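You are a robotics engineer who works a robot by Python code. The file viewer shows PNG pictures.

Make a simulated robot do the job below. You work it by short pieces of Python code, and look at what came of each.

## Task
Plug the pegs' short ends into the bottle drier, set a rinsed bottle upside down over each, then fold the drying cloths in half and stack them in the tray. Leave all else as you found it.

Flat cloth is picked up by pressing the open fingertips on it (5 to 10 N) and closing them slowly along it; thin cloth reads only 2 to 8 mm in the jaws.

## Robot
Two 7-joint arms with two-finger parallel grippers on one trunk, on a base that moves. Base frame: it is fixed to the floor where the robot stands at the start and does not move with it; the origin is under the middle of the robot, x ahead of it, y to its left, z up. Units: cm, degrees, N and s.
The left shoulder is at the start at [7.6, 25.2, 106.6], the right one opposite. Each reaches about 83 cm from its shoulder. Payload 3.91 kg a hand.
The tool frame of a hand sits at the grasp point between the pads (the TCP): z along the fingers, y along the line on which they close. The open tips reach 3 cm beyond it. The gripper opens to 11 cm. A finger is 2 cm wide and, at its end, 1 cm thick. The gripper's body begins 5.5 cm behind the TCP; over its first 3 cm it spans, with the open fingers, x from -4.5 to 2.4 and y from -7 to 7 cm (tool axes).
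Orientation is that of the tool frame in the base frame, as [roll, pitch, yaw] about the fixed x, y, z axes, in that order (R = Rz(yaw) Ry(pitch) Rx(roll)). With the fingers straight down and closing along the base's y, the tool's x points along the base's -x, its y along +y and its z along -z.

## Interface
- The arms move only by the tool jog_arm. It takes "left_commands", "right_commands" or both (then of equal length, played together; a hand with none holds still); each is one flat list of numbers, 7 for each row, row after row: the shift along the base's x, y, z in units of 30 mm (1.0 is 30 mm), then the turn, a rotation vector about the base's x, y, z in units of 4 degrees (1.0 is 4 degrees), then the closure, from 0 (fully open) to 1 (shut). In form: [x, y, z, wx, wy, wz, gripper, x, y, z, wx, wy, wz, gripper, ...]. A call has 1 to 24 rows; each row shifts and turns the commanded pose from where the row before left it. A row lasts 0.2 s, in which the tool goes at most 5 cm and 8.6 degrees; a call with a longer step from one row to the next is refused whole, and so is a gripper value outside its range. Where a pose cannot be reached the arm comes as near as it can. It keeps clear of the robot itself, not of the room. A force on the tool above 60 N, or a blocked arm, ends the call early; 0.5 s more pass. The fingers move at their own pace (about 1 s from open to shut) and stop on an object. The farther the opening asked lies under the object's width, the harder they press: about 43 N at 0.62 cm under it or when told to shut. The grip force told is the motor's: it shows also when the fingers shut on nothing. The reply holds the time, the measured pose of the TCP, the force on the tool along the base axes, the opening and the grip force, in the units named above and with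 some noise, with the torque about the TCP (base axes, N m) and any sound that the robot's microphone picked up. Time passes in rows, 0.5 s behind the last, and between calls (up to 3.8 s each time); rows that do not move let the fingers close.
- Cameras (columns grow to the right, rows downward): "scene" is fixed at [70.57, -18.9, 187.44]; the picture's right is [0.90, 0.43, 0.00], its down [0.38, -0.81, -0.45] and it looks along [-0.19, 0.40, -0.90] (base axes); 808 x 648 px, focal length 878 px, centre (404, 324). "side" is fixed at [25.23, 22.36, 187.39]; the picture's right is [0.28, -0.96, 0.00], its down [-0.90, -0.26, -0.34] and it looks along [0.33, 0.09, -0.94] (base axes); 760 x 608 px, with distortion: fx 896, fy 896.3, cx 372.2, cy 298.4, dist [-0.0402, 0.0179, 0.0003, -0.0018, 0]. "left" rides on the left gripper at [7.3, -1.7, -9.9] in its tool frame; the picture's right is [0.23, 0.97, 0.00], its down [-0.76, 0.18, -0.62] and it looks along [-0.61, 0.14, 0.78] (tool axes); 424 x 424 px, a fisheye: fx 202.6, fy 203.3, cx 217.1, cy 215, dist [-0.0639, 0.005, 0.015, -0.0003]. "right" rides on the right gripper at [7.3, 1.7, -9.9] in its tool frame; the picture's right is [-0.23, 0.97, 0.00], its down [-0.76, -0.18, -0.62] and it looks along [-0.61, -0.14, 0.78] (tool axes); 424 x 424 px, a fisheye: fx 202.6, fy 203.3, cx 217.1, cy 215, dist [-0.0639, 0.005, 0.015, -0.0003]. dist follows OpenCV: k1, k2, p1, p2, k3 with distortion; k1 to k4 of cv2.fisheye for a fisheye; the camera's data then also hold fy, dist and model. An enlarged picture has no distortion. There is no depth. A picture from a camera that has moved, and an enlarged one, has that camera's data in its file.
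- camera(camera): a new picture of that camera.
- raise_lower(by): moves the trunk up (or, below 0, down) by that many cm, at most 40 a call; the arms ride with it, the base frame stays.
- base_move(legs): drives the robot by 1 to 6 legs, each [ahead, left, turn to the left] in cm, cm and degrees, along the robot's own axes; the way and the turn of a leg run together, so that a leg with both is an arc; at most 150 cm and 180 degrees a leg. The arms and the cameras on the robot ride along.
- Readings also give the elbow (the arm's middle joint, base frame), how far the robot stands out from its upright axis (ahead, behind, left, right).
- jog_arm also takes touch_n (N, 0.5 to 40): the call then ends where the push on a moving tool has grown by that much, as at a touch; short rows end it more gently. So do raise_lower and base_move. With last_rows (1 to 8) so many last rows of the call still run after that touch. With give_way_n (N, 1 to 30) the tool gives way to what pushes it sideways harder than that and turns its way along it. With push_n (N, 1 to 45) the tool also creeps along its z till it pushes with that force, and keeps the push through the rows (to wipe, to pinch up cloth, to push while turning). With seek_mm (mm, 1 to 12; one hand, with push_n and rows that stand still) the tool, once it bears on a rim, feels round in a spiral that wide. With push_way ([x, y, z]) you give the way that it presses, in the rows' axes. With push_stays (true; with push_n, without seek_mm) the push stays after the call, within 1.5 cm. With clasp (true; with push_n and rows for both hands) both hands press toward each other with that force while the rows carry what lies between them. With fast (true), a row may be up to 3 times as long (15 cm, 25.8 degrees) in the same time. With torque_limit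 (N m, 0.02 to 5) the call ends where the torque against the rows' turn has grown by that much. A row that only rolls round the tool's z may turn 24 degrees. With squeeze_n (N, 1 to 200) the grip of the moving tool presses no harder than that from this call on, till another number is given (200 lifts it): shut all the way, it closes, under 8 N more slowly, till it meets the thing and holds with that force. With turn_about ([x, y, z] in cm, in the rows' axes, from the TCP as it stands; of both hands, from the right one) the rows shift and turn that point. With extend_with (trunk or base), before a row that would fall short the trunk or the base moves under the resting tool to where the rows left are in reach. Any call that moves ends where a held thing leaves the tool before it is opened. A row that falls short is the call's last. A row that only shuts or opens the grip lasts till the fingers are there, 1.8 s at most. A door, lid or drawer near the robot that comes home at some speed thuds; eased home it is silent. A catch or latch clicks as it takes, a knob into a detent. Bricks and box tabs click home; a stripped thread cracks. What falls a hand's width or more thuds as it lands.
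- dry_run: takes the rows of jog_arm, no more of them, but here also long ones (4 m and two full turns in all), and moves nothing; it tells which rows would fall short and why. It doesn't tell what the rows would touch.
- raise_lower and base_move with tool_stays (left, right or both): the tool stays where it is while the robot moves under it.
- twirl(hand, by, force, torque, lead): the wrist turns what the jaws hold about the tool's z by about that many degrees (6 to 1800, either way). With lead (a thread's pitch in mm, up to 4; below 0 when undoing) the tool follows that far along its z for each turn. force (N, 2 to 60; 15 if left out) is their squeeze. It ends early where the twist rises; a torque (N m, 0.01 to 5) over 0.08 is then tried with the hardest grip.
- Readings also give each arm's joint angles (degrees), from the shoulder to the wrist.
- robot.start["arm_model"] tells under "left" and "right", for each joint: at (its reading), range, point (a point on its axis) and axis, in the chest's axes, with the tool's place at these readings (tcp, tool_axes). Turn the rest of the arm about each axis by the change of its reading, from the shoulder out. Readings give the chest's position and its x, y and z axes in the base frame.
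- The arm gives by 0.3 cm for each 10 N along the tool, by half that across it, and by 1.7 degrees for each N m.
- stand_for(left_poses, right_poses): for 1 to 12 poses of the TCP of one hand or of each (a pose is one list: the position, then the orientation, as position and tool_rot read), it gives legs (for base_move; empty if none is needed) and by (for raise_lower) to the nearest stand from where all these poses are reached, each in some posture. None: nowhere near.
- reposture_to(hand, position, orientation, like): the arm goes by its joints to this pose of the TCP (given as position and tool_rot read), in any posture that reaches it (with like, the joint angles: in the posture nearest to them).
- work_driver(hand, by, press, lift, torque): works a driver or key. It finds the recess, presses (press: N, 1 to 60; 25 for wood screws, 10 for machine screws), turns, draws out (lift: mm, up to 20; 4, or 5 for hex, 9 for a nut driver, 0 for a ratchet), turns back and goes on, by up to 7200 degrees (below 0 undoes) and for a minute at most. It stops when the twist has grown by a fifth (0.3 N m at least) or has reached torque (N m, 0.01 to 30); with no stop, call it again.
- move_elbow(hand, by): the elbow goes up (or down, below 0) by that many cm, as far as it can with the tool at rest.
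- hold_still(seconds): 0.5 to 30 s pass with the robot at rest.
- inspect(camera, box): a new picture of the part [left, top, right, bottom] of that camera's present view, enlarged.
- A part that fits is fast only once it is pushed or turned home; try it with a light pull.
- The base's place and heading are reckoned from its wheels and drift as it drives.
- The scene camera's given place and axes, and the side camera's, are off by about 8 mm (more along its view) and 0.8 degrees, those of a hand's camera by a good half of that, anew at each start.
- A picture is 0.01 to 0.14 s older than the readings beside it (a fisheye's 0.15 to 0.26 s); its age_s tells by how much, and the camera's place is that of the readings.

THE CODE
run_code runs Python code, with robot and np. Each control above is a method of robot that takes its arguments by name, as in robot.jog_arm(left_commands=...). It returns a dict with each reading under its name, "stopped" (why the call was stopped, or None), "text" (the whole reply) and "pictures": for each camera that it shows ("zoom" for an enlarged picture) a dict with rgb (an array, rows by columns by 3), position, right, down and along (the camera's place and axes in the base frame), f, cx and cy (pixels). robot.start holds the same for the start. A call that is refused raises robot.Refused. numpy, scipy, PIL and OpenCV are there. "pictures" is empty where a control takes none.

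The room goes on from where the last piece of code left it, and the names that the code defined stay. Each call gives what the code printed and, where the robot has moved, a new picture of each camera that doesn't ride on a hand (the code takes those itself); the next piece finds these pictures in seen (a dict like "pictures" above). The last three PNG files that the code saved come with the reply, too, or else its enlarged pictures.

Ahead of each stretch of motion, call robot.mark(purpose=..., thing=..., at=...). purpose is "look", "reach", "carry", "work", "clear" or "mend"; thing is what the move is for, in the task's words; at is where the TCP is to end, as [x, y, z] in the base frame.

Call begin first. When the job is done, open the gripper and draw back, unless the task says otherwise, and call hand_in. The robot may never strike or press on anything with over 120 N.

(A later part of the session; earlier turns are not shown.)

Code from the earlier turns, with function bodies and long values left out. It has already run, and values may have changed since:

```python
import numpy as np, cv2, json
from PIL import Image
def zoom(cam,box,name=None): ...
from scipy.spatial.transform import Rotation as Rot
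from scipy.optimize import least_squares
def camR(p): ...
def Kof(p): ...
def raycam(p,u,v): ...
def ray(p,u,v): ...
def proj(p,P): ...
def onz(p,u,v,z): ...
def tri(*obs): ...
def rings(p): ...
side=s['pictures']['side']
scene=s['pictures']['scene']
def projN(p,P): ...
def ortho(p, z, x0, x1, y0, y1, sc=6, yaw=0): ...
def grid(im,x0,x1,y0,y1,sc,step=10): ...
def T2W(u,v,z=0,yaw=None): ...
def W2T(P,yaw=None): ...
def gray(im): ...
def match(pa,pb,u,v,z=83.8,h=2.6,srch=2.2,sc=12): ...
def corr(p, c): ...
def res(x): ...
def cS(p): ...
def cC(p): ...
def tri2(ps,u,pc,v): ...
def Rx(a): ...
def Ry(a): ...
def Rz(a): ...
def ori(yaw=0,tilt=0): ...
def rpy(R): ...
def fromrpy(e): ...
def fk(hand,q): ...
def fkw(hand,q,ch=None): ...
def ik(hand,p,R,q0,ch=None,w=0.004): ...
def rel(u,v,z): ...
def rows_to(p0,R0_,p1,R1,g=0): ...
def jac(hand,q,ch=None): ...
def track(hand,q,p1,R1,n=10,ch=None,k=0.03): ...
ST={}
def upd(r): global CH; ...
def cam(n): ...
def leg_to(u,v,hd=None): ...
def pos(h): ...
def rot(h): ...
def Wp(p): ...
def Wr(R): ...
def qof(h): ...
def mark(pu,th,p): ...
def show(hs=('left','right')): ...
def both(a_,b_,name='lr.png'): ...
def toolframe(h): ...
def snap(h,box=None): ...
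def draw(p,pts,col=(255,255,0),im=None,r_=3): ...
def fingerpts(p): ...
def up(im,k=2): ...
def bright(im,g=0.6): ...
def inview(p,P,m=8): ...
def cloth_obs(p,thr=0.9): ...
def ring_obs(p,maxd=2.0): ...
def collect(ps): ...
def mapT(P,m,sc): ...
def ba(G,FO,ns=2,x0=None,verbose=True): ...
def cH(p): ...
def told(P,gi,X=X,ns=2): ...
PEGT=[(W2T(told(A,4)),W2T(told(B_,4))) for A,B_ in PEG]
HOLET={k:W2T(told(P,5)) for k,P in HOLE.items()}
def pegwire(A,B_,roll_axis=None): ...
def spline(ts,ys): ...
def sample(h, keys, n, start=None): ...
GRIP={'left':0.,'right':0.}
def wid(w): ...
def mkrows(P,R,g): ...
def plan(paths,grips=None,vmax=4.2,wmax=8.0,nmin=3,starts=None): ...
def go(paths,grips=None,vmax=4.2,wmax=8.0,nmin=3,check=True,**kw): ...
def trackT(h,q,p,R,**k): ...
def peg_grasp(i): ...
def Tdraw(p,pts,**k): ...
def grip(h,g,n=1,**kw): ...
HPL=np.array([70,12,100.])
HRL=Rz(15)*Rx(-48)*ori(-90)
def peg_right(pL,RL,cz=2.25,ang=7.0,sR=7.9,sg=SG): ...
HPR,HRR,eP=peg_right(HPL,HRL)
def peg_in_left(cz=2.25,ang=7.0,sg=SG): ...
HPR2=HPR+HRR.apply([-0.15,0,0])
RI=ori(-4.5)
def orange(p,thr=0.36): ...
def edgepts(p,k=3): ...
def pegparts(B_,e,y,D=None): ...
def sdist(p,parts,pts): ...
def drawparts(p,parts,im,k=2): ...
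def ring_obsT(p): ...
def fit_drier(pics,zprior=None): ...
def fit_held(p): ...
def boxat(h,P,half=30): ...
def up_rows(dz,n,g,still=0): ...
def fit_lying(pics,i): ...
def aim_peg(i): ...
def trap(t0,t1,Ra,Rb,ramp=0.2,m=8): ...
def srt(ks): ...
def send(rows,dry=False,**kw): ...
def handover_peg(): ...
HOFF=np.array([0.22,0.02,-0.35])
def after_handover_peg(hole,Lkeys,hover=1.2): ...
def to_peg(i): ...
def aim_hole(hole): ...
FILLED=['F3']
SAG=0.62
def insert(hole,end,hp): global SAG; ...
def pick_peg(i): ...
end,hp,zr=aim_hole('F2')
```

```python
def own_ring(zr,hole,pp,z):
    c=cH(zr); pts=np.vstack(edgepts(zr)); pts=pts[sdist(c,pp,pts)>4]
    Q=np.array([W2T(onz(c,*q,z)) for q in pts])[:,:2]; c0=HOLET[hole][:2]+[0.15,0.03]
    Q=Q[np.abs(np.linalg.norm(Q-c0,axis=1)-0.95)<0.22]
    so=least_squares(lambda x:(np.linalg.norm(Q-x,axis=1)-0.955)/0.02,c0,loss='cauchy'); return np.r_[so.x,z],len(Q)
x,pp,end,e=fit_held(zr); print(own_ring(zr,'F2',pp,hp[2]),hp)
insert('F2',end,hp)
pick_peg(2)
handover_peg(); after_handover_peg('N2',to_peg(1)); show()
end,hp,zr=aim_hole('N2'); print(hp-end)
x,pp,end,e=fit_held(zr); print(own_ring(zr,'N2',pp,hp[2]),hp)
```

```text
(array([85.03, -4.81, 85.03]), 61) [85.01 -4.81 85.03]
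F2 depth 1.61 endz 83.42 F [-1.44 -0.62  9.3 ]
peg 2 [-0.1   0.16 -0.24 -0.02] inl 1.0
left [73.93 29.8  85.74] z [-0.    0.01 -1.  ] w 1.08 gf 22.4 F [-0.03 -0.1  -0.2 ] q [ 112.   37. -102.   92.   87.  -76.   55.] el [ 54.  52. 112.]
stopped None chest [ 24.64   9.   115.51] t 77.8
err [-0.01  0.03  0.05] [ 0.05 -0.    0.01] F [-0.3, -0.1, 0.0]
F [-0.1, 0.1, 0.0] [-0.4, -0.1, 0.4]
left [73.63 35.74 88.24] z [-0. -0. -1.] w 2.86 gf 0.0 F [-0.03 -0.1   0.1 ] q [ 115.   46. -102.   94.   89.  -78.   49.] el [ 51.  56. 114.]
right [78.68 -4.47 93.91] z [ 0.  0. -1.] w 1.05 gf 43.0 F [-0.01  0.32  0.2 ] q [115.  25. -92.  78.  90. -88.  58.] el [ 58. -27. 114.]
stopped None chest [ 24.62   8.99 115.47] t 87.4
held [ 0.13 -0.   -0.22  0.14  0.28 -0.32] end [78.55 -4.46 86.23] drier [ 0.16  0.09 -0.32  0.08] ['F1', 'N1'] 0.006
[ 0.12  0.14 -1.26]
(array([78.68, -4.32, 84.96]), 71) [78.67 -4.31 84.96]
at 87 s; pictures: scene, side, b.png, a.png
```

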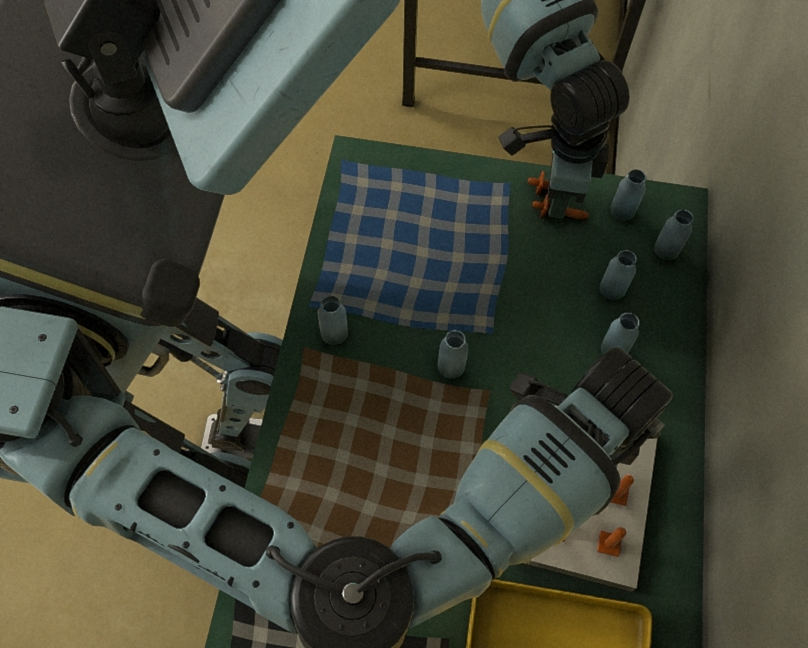

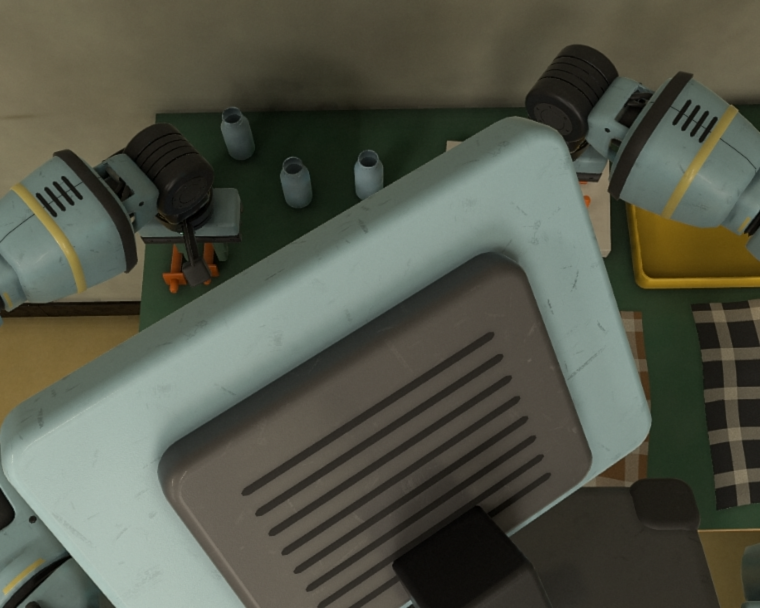

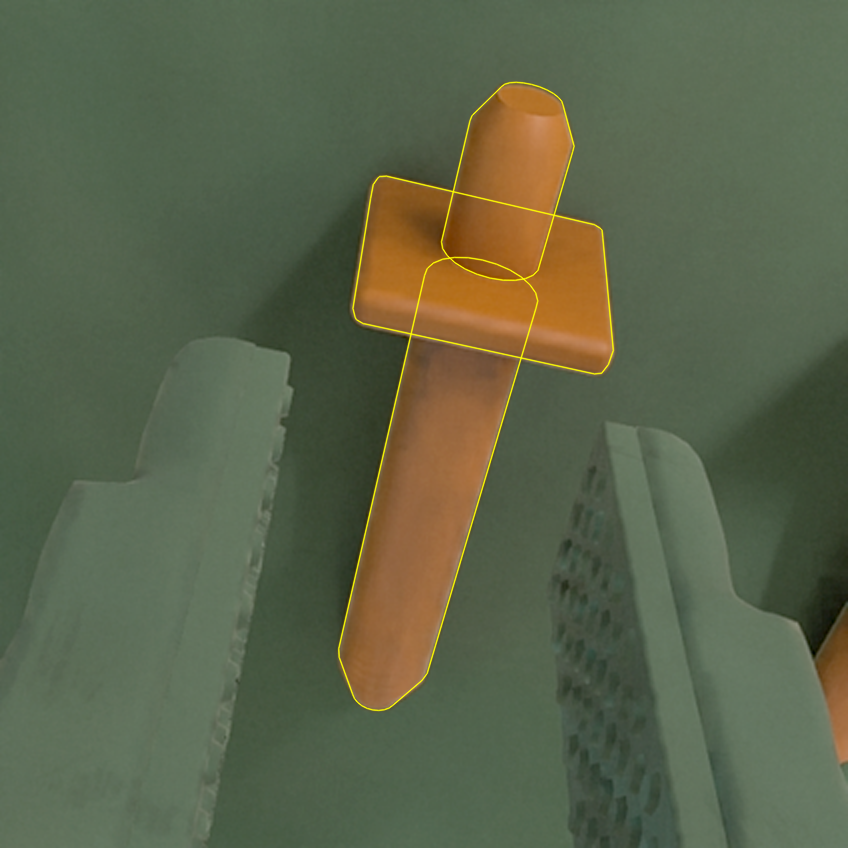

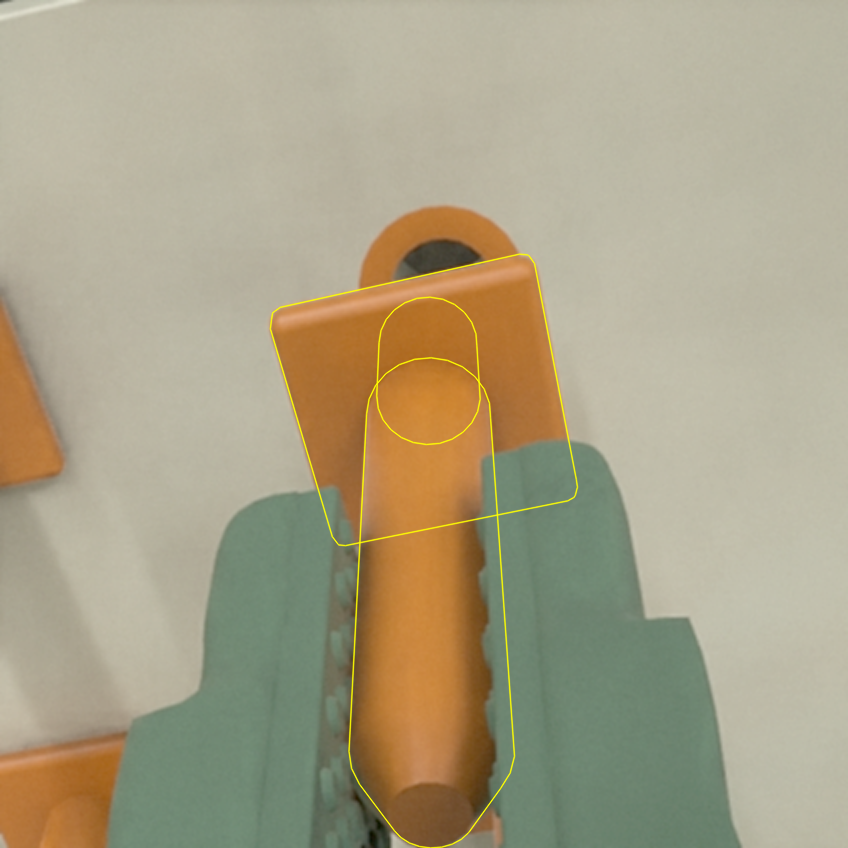

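```python
insert('N2',end,hp)
pick_peg(1)
HOFF=np.array([0.36,0.1,-0.3])
handover_peg(); after_handover_peg('F1',to_peg(0)); show()
end,hp,zr=aim_hole('F1'); print(hp-end)
x,pp,end,e=fit_held(zr); ho,n=own_ring(zr,'F1',pp,hp[2]); print(ho,n,hp)
```

```text
N2 depth 1.59 endz 83.38 F [-0.72 -1.35 12.7 ]
peg 1 [-0.11  0.21 -0.37 -0.01] inl 1.0
left [73.56 35.94 85.81] z [-0. -0. -1.] w 1.08 gf 22.2 F [0.27 0.55 2.3 ] q [ 114.   45. -103.   93.   88.  -75.   49.] el [ 52.  56. 113.]
stopped None chest [ 24.63   8.98 115.4 ] t 92.5
err [ 0.01 -0.02 -0.06] [0.02 0.03 0.05] F [-0.7, 0.2, -0.1]
F [-1.1, 1.6, 1.4] [0.7, -1.8, -0.2]
left [72.49 39.64 88.37] z [ 0. -0. -1.] w 2.86 gf 0.0 F [ 0.56  0.14 -0.2 ] q [ 116.   52. -103.   97.   89.  -77.   46.] el [ 49.  59. 114.]
right [85.67  1.3  94.  ] z [ 0. -0. -1.] w 1.05 gf 43.3 F [-0.05  0.54  0.  ] q [116.   5. -95.  44.  94. -87.  44.] el [ 60. -16. 115.]
stopped None chest [ 24.63   8.99 115.51] t 102.3
held [ 0.02 -0.01 -0.17  0.25  0.43 -1.81] end [85.62  1.27 86.27] drier [ 0.31  0.1  -0.35 -0.  ] ['N1'] 0.0
[-0.02  0.03 -1.33]
[85.71  1.3  84.94] 45 [85.6   1.3  84.94]
at 102 s; pictures: scene, side, b.png, a.png
```

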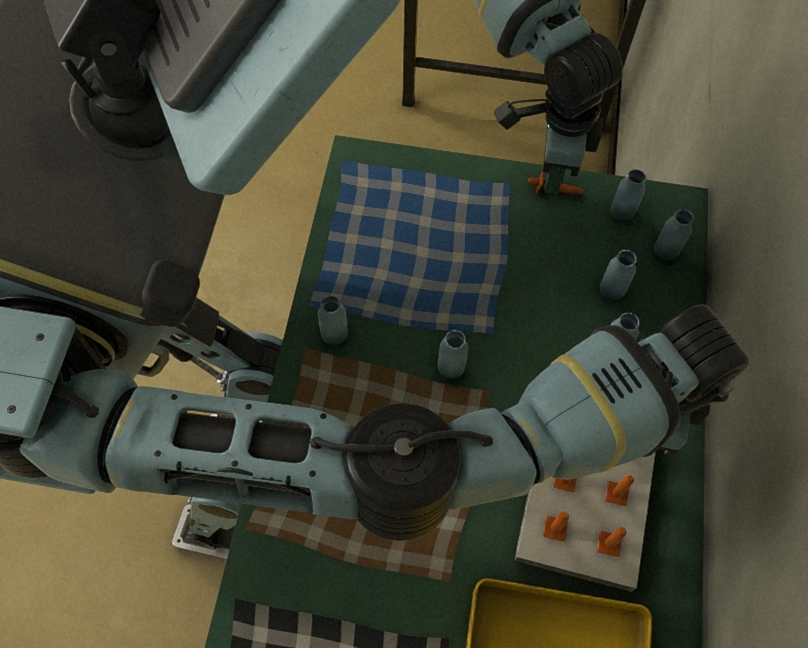

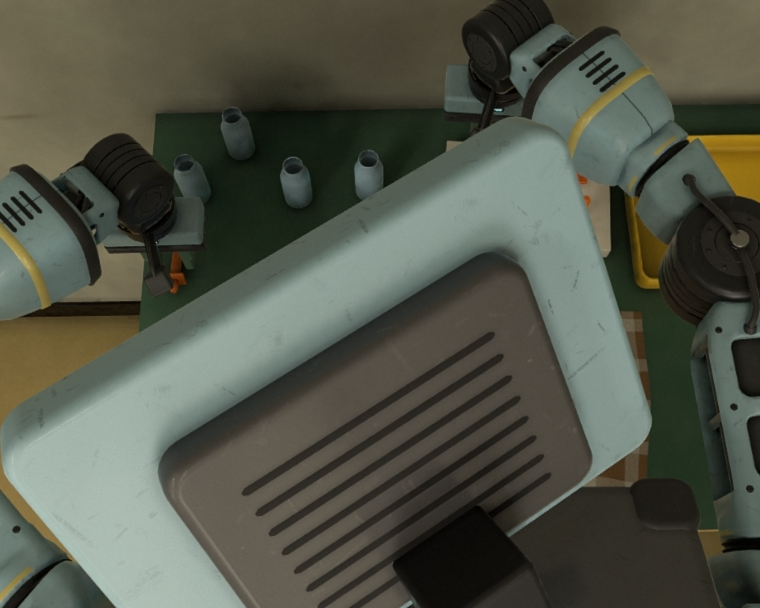

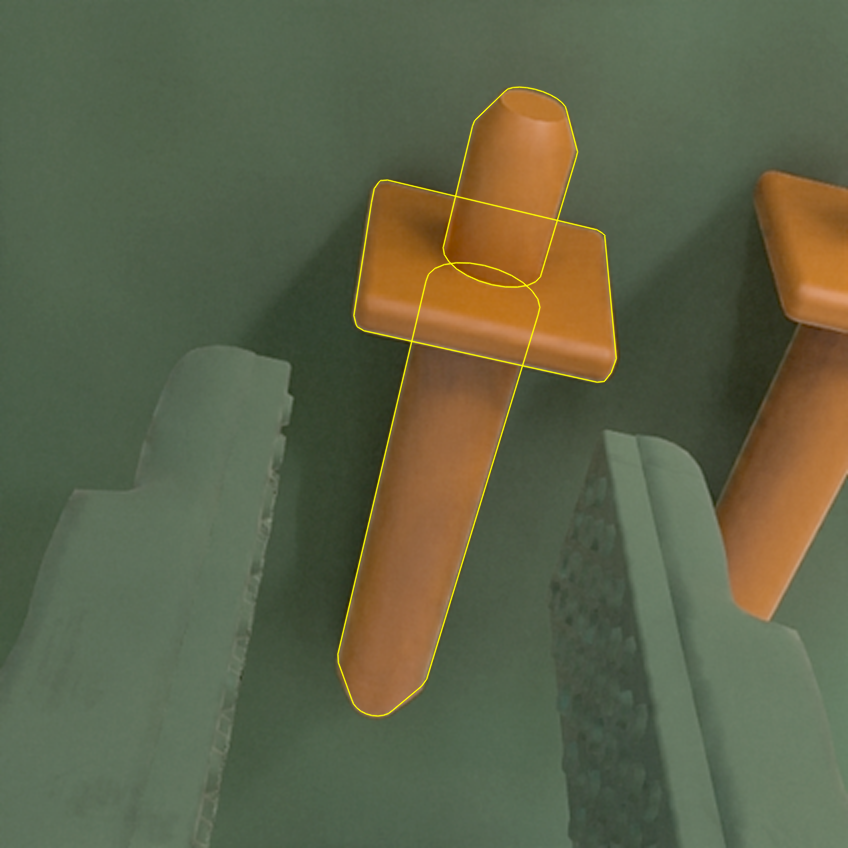

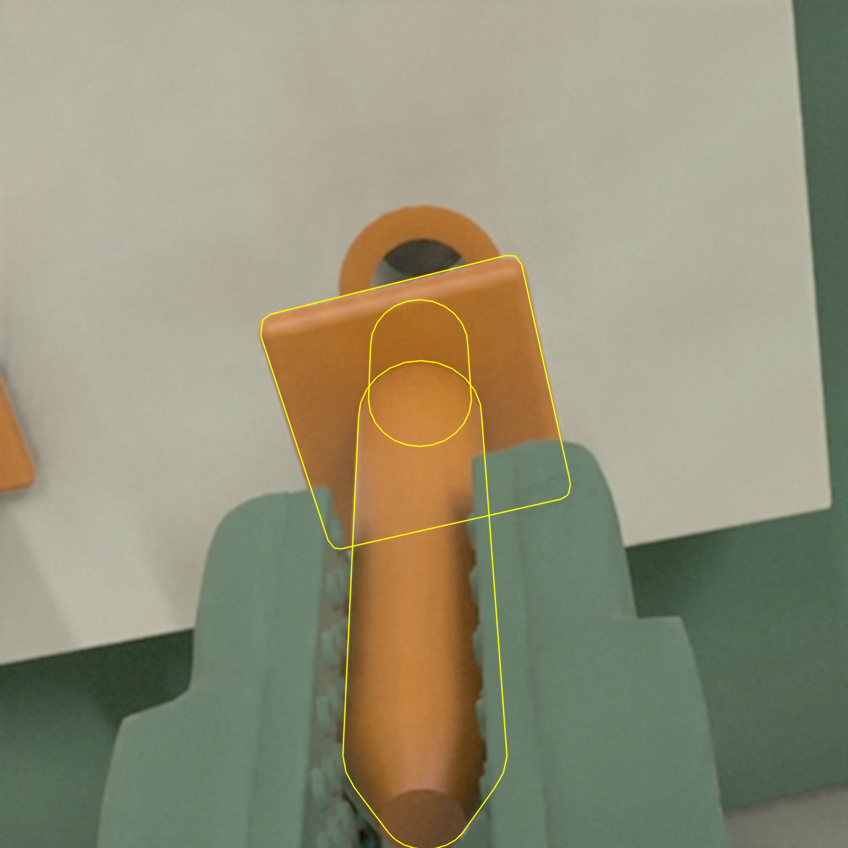

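```python
HT={'F3':np.array([84.5,-11.0,84.95]),'N3':np.array([78.11,-10.52,84.9]),'F2':np.array([85.02,-4.81,85.0]),'N2':np.array([78.68,-4.32,84.97]),'F1':ho.copy()}
insert('F1',end,ho)
PEGT[0]=(PEGT[0][0]+[0,0,0.08],PEGT[0][1]+[0,0,0.08])
pick_peg(0)
BOTM=[tri2(side,u,scene,v)[0] for u,v in [((184,162),(637,177)),((232,114),(684,216)),((292,165),(627,258)),((368,158),(630,320)),((424,322),(455,338)),((409,465),(331,303))]]
BOT=[W2T(told(P,4)) for P in BOTM]; print(np.array(BOT))
ZT=82.4
def bot_grasp(i,yaw,th,xy=None):
    R=ori(yaw,th); c=np.r_[BOT[i][:2] if xy is None else xy,ZT+4.9]; return c-R.apply([0,0,1.8]),R
def ho_bottle(th,C=np.array([70,8,105.]),zz=-5,gl=45,gr=-45):
    # C: point of the bottle's axis 4.9 cm over its base
    RL=Rz(zz)*Ry(gl)*Rx(-90)*ori(0,th); RR=Rz(zz)*Ry(gr)*Rx(90)*ori(0,0); a_=RR.apply([0,0,1.])
    return C-RL.apply([0,0,1.8]),RL,C-a_*(4.9+0.2),RR,a_
RB=ori(40.5)
for zz in(-15,-5,5):
  for gl,gr in((45,-45),(60,-30),(30,-60)):
    pL,RL,pR,RR,a_=ho_bottle(25,zz=zz,gl=gl,gr=gr); out=[]
    p,R=bot_grasp(2,0,25); q,_,_,_=trackT('left',qof('left'),p,R); q2,tr,el,er=trackT('left',q,pL,RL); out+=[q2.round(0),round(tr),round(el),round(er,1),round(np.degrees((RL*R.inv()).magnitude()))]
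    q,_,_,_=trackT('right',qof('right'),HT['F2']+[0,0,16.4],RB); q2,tr,el,er=trackT('right',q,pR,RR); out+=[q2.round(0),round(tr),round(el),round(er,1),round(np.degrees((RR*RB.inv()).magnitude()))]
    print(zz,gl,*out)
for i,yw,th in((3,0,25),(2,0,25),(0,0,25),(1,0,25),(4,0,25),(4,-20,25),(4,0,0),(5,0,0),(5,20,0),(5,-60,25)):
    p,R=bot_grasp(i,yw,th); q,tr,el,er=trackT('left',qof('left'),p,R); 
    t=robot.dry_run(left_commands=[float(x) for x in mkrows(np.array([pos('left'),p+[0,0,10],p]),Rot.concatenate([rot('left'),R,R]),[1,1]).ravel()])['text']
    print(i,yw,th,q.round(0),round(el),round(er,1),t[:150])
```

```text
F1 depth 1.54 endz 83.4 F [-2.48 -0.62 12.  ]
peg 0 [-0.2   0.19 -0.61 -0.01] inl 1.0
left [72.47 39.94 85.78] z [-0. -0. -1.] w 1.08 gf 22.7 F [0.32 0.01 0.  ] q [ 114.   51. -104.   95.   87.  -75.   45.] el [ 49.  58. 113.]
stopped None chest [ 24.64   8.98 115.5 ] t 107.3
[[83.23 37.93 90.7 ]
 [89.54 32.4  91.21]
 [82.69 24.9  90.75]
 [83.5  15.82 91.02]
 [62.71  9.56 90.92]
 [46.81 11.53 90.83]]
-15 45 [ 91.  38. -63. 106. 112. -41.  93.] 181 104 0.0 94 [ 71.  47. -52. 117. 118. -23.  -6.] 317 99 0.0 90
-15 60 [ 94.  36. -64. 102. 116. -49. 105.] 184 105 0.0 98 [ 71.  48. -52. 117. 119. -22.   9.] 313 99 0.0 93
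-15 30 [ 87.  39. -63. 109. 110. -34.  79.] 183 103 0.0 91 [ 70.  47. -51. 117. 117. -23. -20.] 326 99 0.0 90
-5 45 [ 92.  41. -67. 114.  93. -32. 115.] 206 105 0.0 97 [ 70.  42. -47. 108. 129. -39. -18.] 304 98 0.0 90
-5 60 [ 94.  39. -67. 110. 102. -39. 122.] 204 106 0.0 102 [ 71.  43. -48. 108. 130. -38.  -3.] 296 98 0.0 91
-5 30 [ 89.  42. -67. 117.  84. -25. 108.] 210 104 0.0 93 [ 70.  42. -46. 108. 129. -39. -32.] 315 97 0.0 91
5 45 [ 89.  40. -64. 121.  64. -34. 144.] 251 104 0.0 100 [ 73.  37. -46.  98. 135. -54. -24.] 275 98 0.0 90
5 60 [ 94.  40. -67. 117.  79. -36. 147.] 239 106 0.0 107 [ 74.  38. -47.  98. 136. -53.  -9.] 265 98 0.0 90
5 30 [ 82.  40. -61. 123.  52. -32. 137.] 261 101 0.0 95 [ 73.  37. -45.  98. 135. -54. -38.] 289 97 0.0 93
3 0 25 [111.  18. -97.  81.  63. -70.  70.] 111 0.0 every row is in reach
2 0 25 [111.  32. -97.  91.  62. -69.  66.] 112 0.0 every row is in reach
0 0 25 [110.  47. -96.  91.  66. -63.  50.] 112 0.0 every row is in reach
1 0 25 [110.  32. -95.  73.  70. -62.  46.] 111 0.0 every row is in reach
4 0 25 [ 110.   14. -101.  118.   56.  -89.  107.] 111 0.0 every row is in reach
4 -20 25 [ 109.   20. -100.  122.   53.  -81.   86.] 111 0.0 every row is in reach
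4 0 0 [112.  15. -97. 103.  85. -83.  89.] 112 0.0 every row is in reach
5 0 0 [110.  14. -99. 133.  78. -87. 119.] 111 0.0 every row is in reach
5 20 0 [109.  15. -98. 133.  78. -88. 139.] 110 0.0 every row is in reach
5 -60 25 [ 104.   27. -103.  144.   46.  -78.   64.] 107 3.3 left hand would fall short: row 1, 2 (row 1: joint 4 at its end (1 is at the shoulder); short by 11.2 cm and 19.0 degrees; the last pose is in reach w
at 107 s; pictures: scene, side, b.png
```

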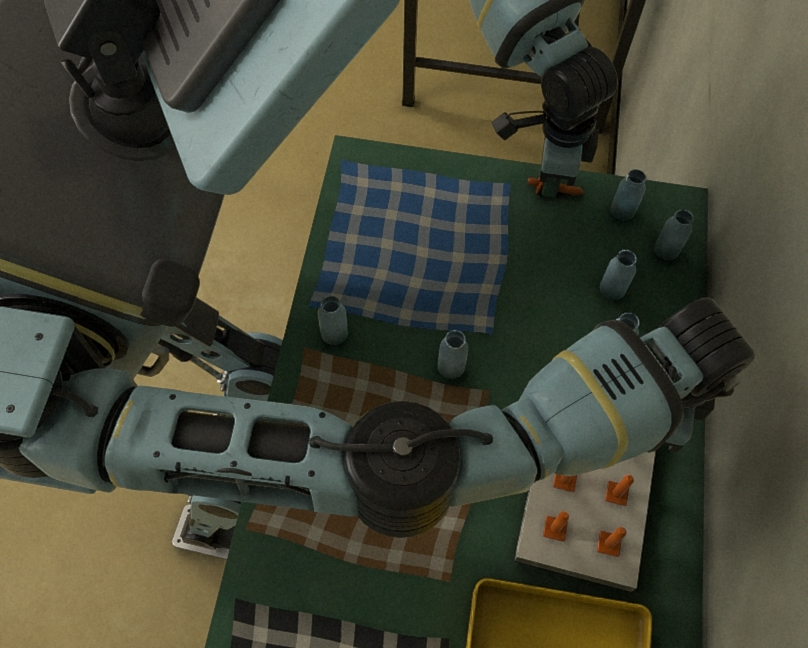

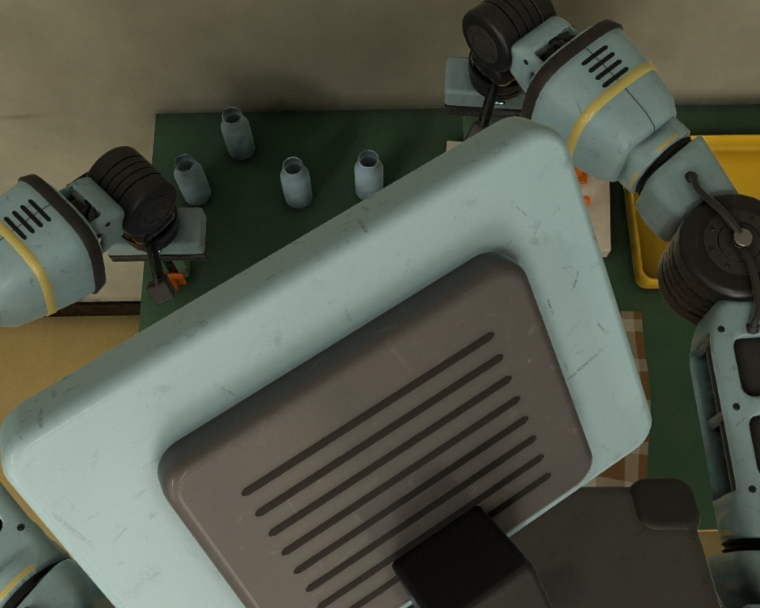

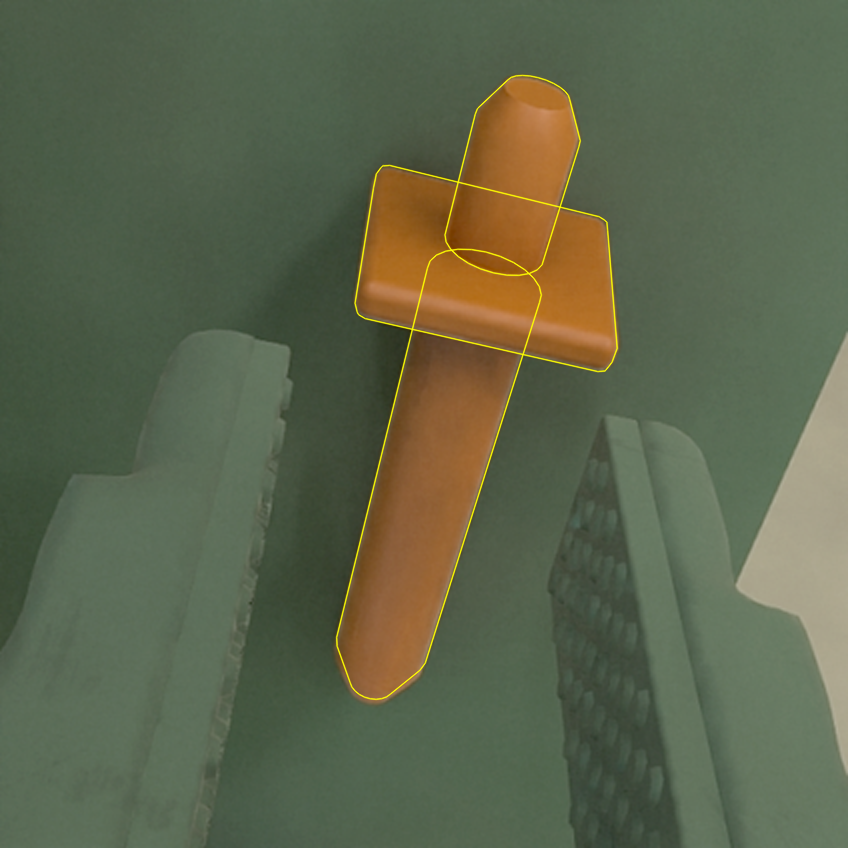

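```python
def to_bottle(i,yaw,th,t_rot=0.85):
    p,R=bot_grasp(i,yaw,th); zt_=R.apply([0,0,1.]); return [(0.75,p-zt_*9+[0,0,1],None),(1,p-zt_*5,None)]+trap(0.1,t_rot,rot('left'),R)
def after_handover_peg(hole,Lkeys,hover=1.2,grips=None):
    zL_=rot('left').as_matrix()[:,2]; back=pos('left')-zL_*3.5; pr=pos('right')
    tgt=HOLET[hole]+HOFF+[0,0,7.8+hover]
    Rr=srt([(0.2,pr,None),(0.75,np.r_[tgt[:2]+(pr[:2]-tgt[:2])*0.06,100.3],None),(1,tgt,None)]+trap(0.2,0.85,rot('right'),RI))
    mark('carry','peg',tgt)
    r=go({'left':srt([(0.22,back,None)]+Lkeys),'right':Rr},grips,wmax=8.4); assert not r['stopped']
HOFF=np.array([0.33,0.1,-0.3])
handover_peg(); after_handover_peg('N1',to_bottle(2,0,25),grips={'left':[(0.4,wid(6.2))]}); show()
zr=snap('right',boxat('right',pos('right')-[0,0,5],45)); x,pp,end,e=fit_held(zr); ho,n=own_ring(zr,'N1',pp,84.95); print(x,end,ho,n)
zl=snap('left',boxat('left',np.r_[BOT[2][:2],ZT+5],62))
BP=[(0,1.55),(0.3,1.85),(6.5,1.85),(7.4,1.33)],[(7.4,1.33),(8.45,1.33)]
def botparts(base,a_,k=1.0):
    y=np.cross(a_,[1,0.1,0.]);y/=np.linalg.norm(y); z=np.cross(a_,y); an=np.linspace(0,2*np.pi,36,endpoint=False); C=np.outer(np.cos(an),y)+np.outer(np.sin(an),z)
    return [np.vstack([base+(a_*s_+C*r_)*k for s_,r_ in pr]) for pr in BP]
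Image.fromarray(np.hstack([drawparts(cH(zr),pp,up(bright(zr['rgb']))),drawparts(cH(zl),botparts(np.r_[BOT[2][:2],ZT],np.array([0,0,1.])),up(bright(zl['rgb'])))])).save('a.png')
```

```text
err [-0.05 -0.   -0.04] [ 0.04 -0.01  0.01] F [-0.5, 0.2, 0.2]
F [-0.2, 0.7, 0.5] [0.0, -0.7, -0.2]
left [79.85 24.81 93.43] z [ 0.42 -0.   -0.91] w 6.18 gf 0.0 F [-0.22 -0.04 -0.5 ] q [117.  34. -99.  98.  67. -72.  68.] el [ 55.  51. 115.]
right [79.28  1.76 93.94] z [ 0.  0. -1.] w 1.05 gf 42.9 F [0.06 0.19 0.2 ] q [117.  16. -95.  71.  92. -86.  60.] el [ 59. -22. 115.]
stopped None chest [ 24.63   8.99 115.54] t 116.6
[ 0.13  0.   -0.22  0.24  0.31 -0.01] [79.15  1.8  86.26] [79.23  1.84 84.95] 75
at 117 s; pictures: scene, side, a.png
```

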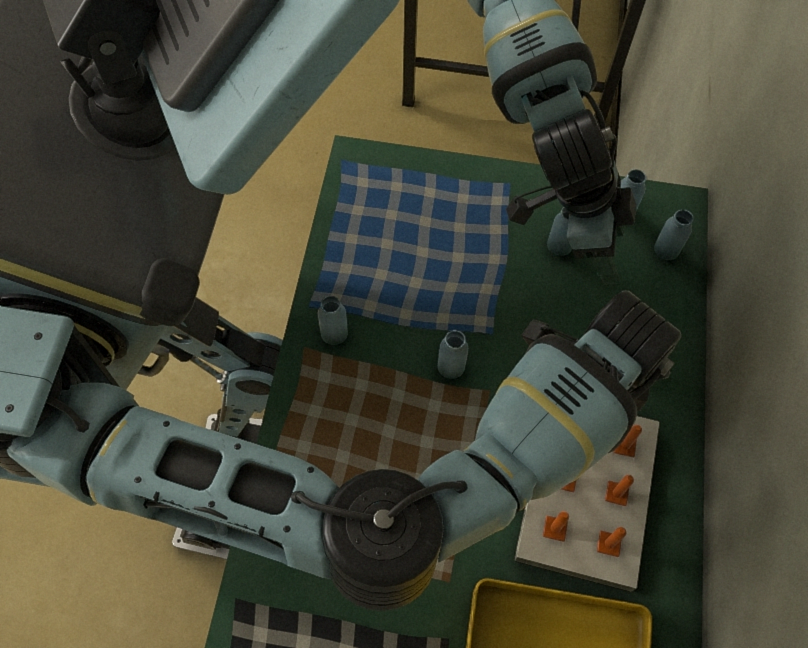

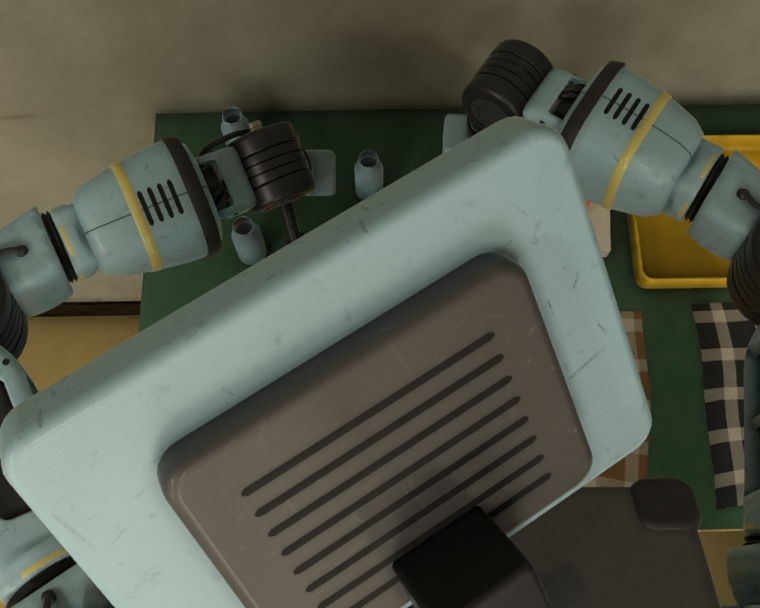

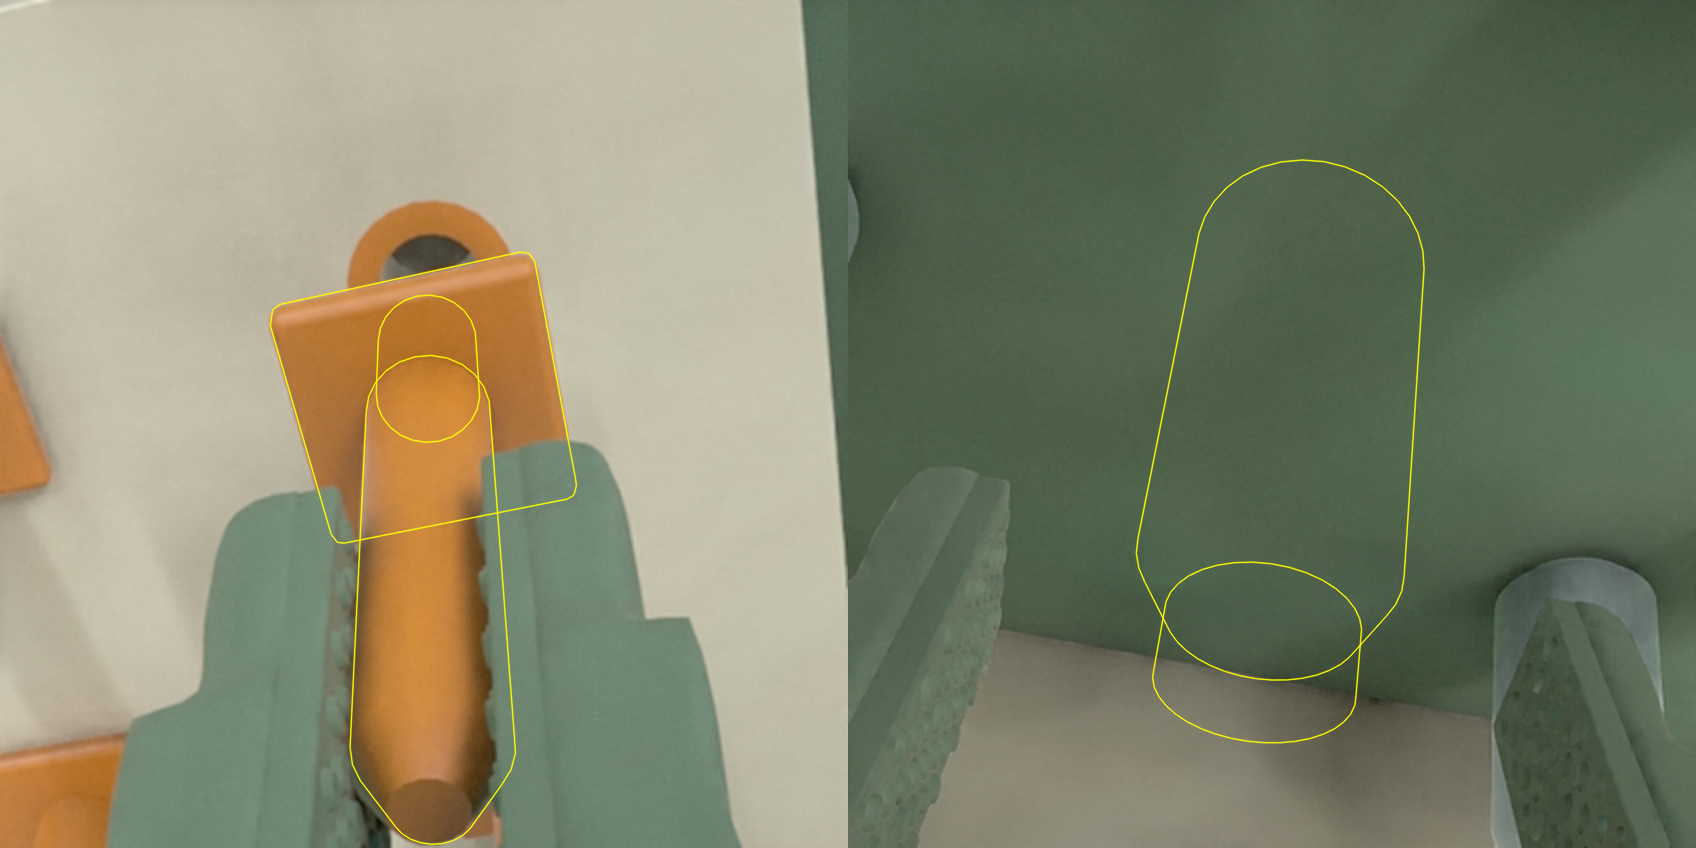

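```python
HT['N1']=ho.copy()
insert('N1',end,ho)
zsb=zoom('side',[190,190,300,278]); zcb=zoom('scene',[510,170,645,278]); Lf=snap('left')
Image.fromarray(np.hstack([zsb['rgb'][:600],zcb['rgb'][:600]])).save('a.png'); Image.fromarray(up(bright(Lf['rgb']))).save('b.png')
```

```text
N1 depth 1.59 endz 83.36 F [-1.08 -0.83 12.1 ]
at 119 s; pictures: scene, side, a.png, b.png
```

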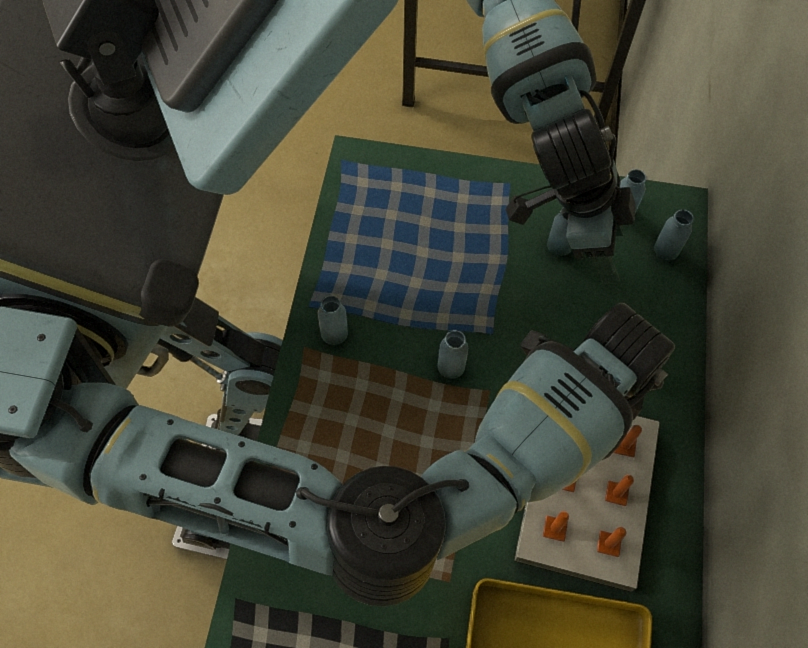

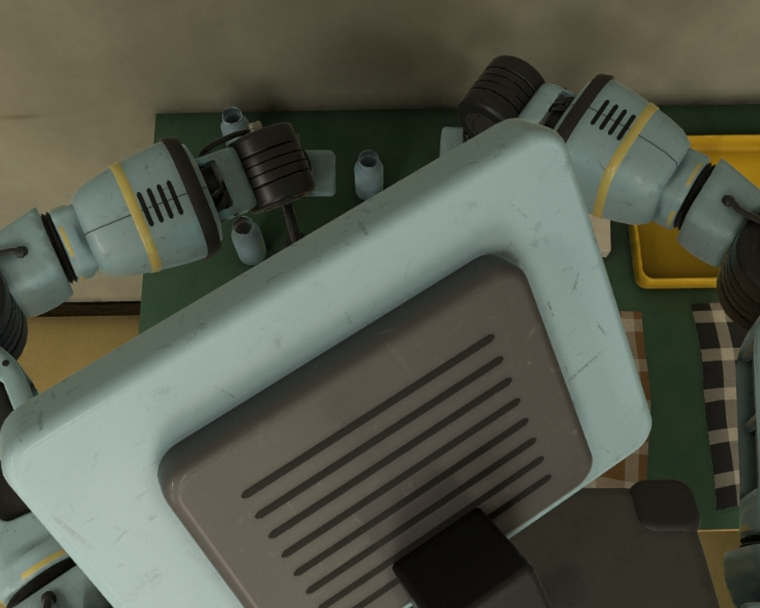

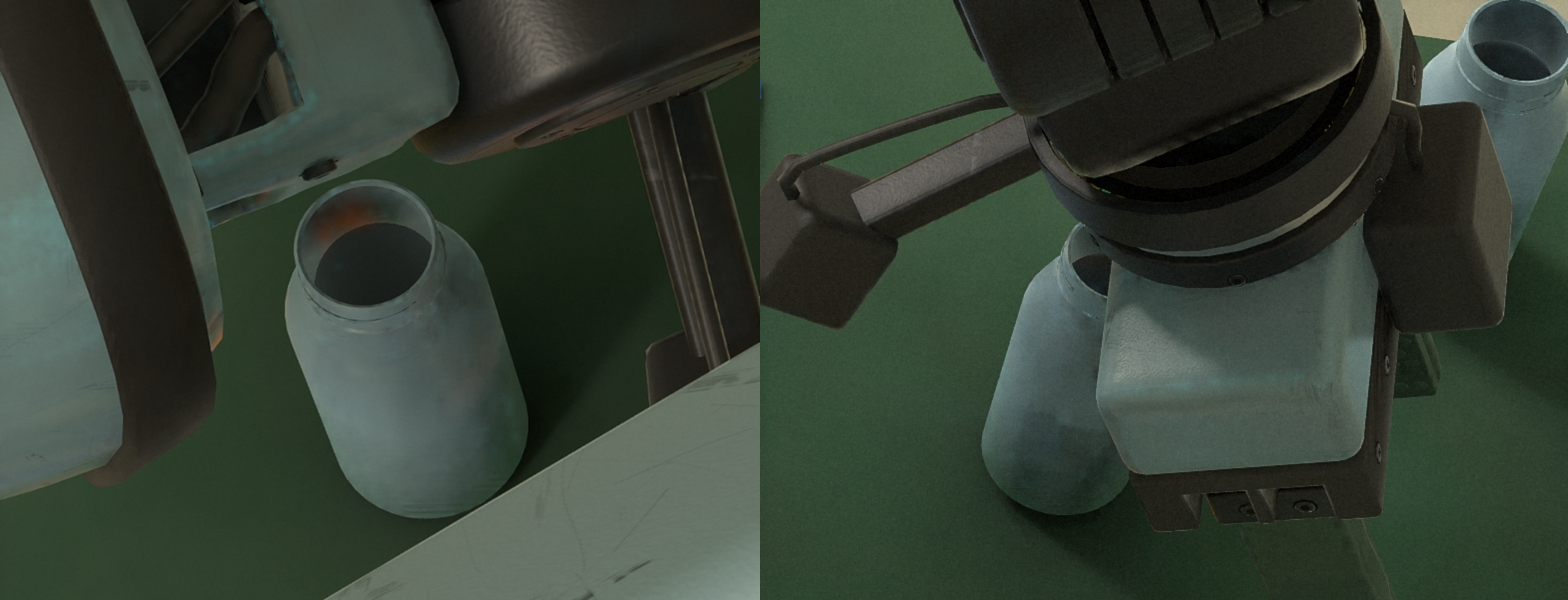

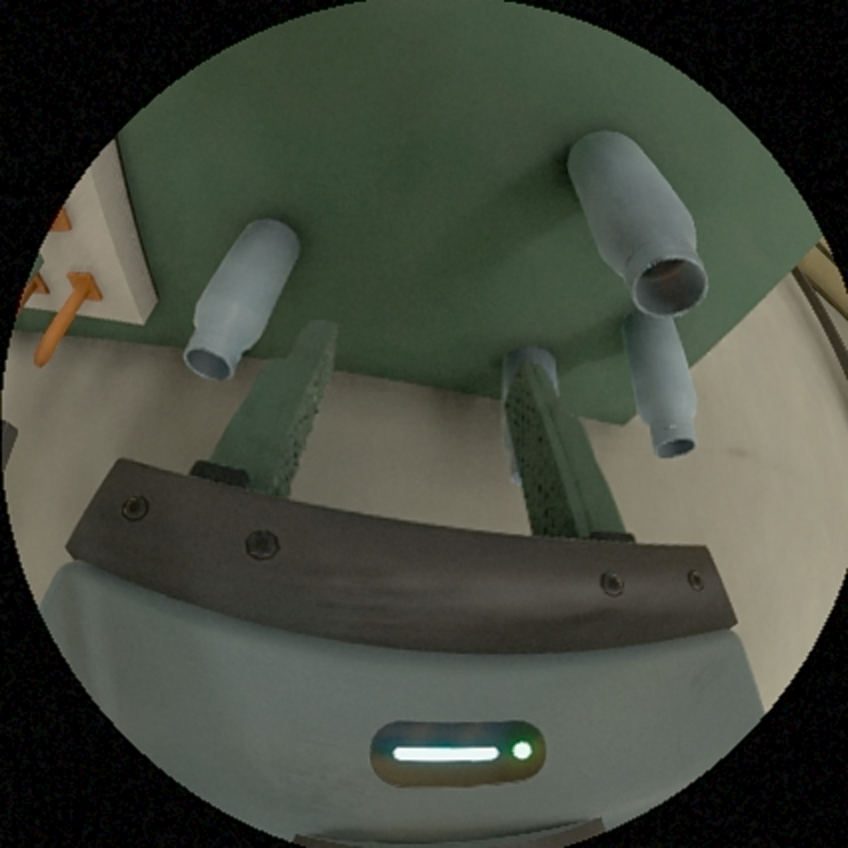

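```python
print(W2T(told(onz(cS(zsb),366,243,91.65),4)),W2T(onz(cH(Lf),334.3,143.3,90.85)))
BOT[2]=W2T(onz(cH(Lf),334.3,143.3,90.85))
def bedge(p,k=2):
    o=cv2.resize(cv2.GaussianBlur(p['rgb'].astype(np.float32),(0,0),1.0),None,fx=k,fy=k)
    f=(o[...,2]-o[...,0]*0.3-o[...,1]*0.7)/(o.sum(2)/3+1); m=(f>-0.07).astype(np.uint8)
    cs,_=cv2.findContours(m,cv2.RETR_EXTERNAL,cv2.CHAIN_APPROX_NONE)
    return np.vstack([((c[:,0]+0.5)/k-0.5)[::3] for c in cs if len(c)>100]),m
zb3=snap('left',boxat('left',np.r_[BOT[2][:2],ZT+5.5],62)); zb4=snap('left',boxat('left',np.r_[BOT[3][:2],ZT+5],52))
UP=np.array([0,0,1.])
def fit_bot(p,i,gate=0.6):
    c=cH(p); pts,_=bedge(p); b0=np.r_[BOT[i][:2],ZT]; sc=np.linalg.norm(T2W(*(b0+[0,0,4]))-c['position'])/p['f']
    parts=lambda x:botparts(b0+[x[0],x[1],x[2]],UP)
    pts=pts[np.abs(sdist(c,parts(np.zeros(3)),pts))*sc<gate]
    so=least_squares(lambda x:np.r_[sdist(c,parts(x),pts)*sc/0.06],np.zeros(3),loss='cauchy',x_scale=0.1)
    return b0+so.x,parts(so.x),np.mean(np.abs(so.fun)<2),len(pts)
ims=[]
for z,i in((zb3,2),(zb4,3)):
    b,pp,q,n=fit_bot(z,i); print(b,q,n); im=drawparts(cH(z),pp,up(bright(z['rgb'])))
    for x in bedge(z)[0]: cv2.circle(im,(int(x[0]*2+.5),int(x[1]*2+.5)),1,(255,0,0),-1)
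    ims.append(im)
Image.fromarray(np.hstack(ims)).save('a.png')
```

```text
[74.77 30.43 90.91] [74.8  30.31 90.85]
[75.22 30.96 81.61] 0.6705882352941176 170
[84.64 15.29 81.57] 0.656957928802589 309
at 119 s; pictures: a.png
```

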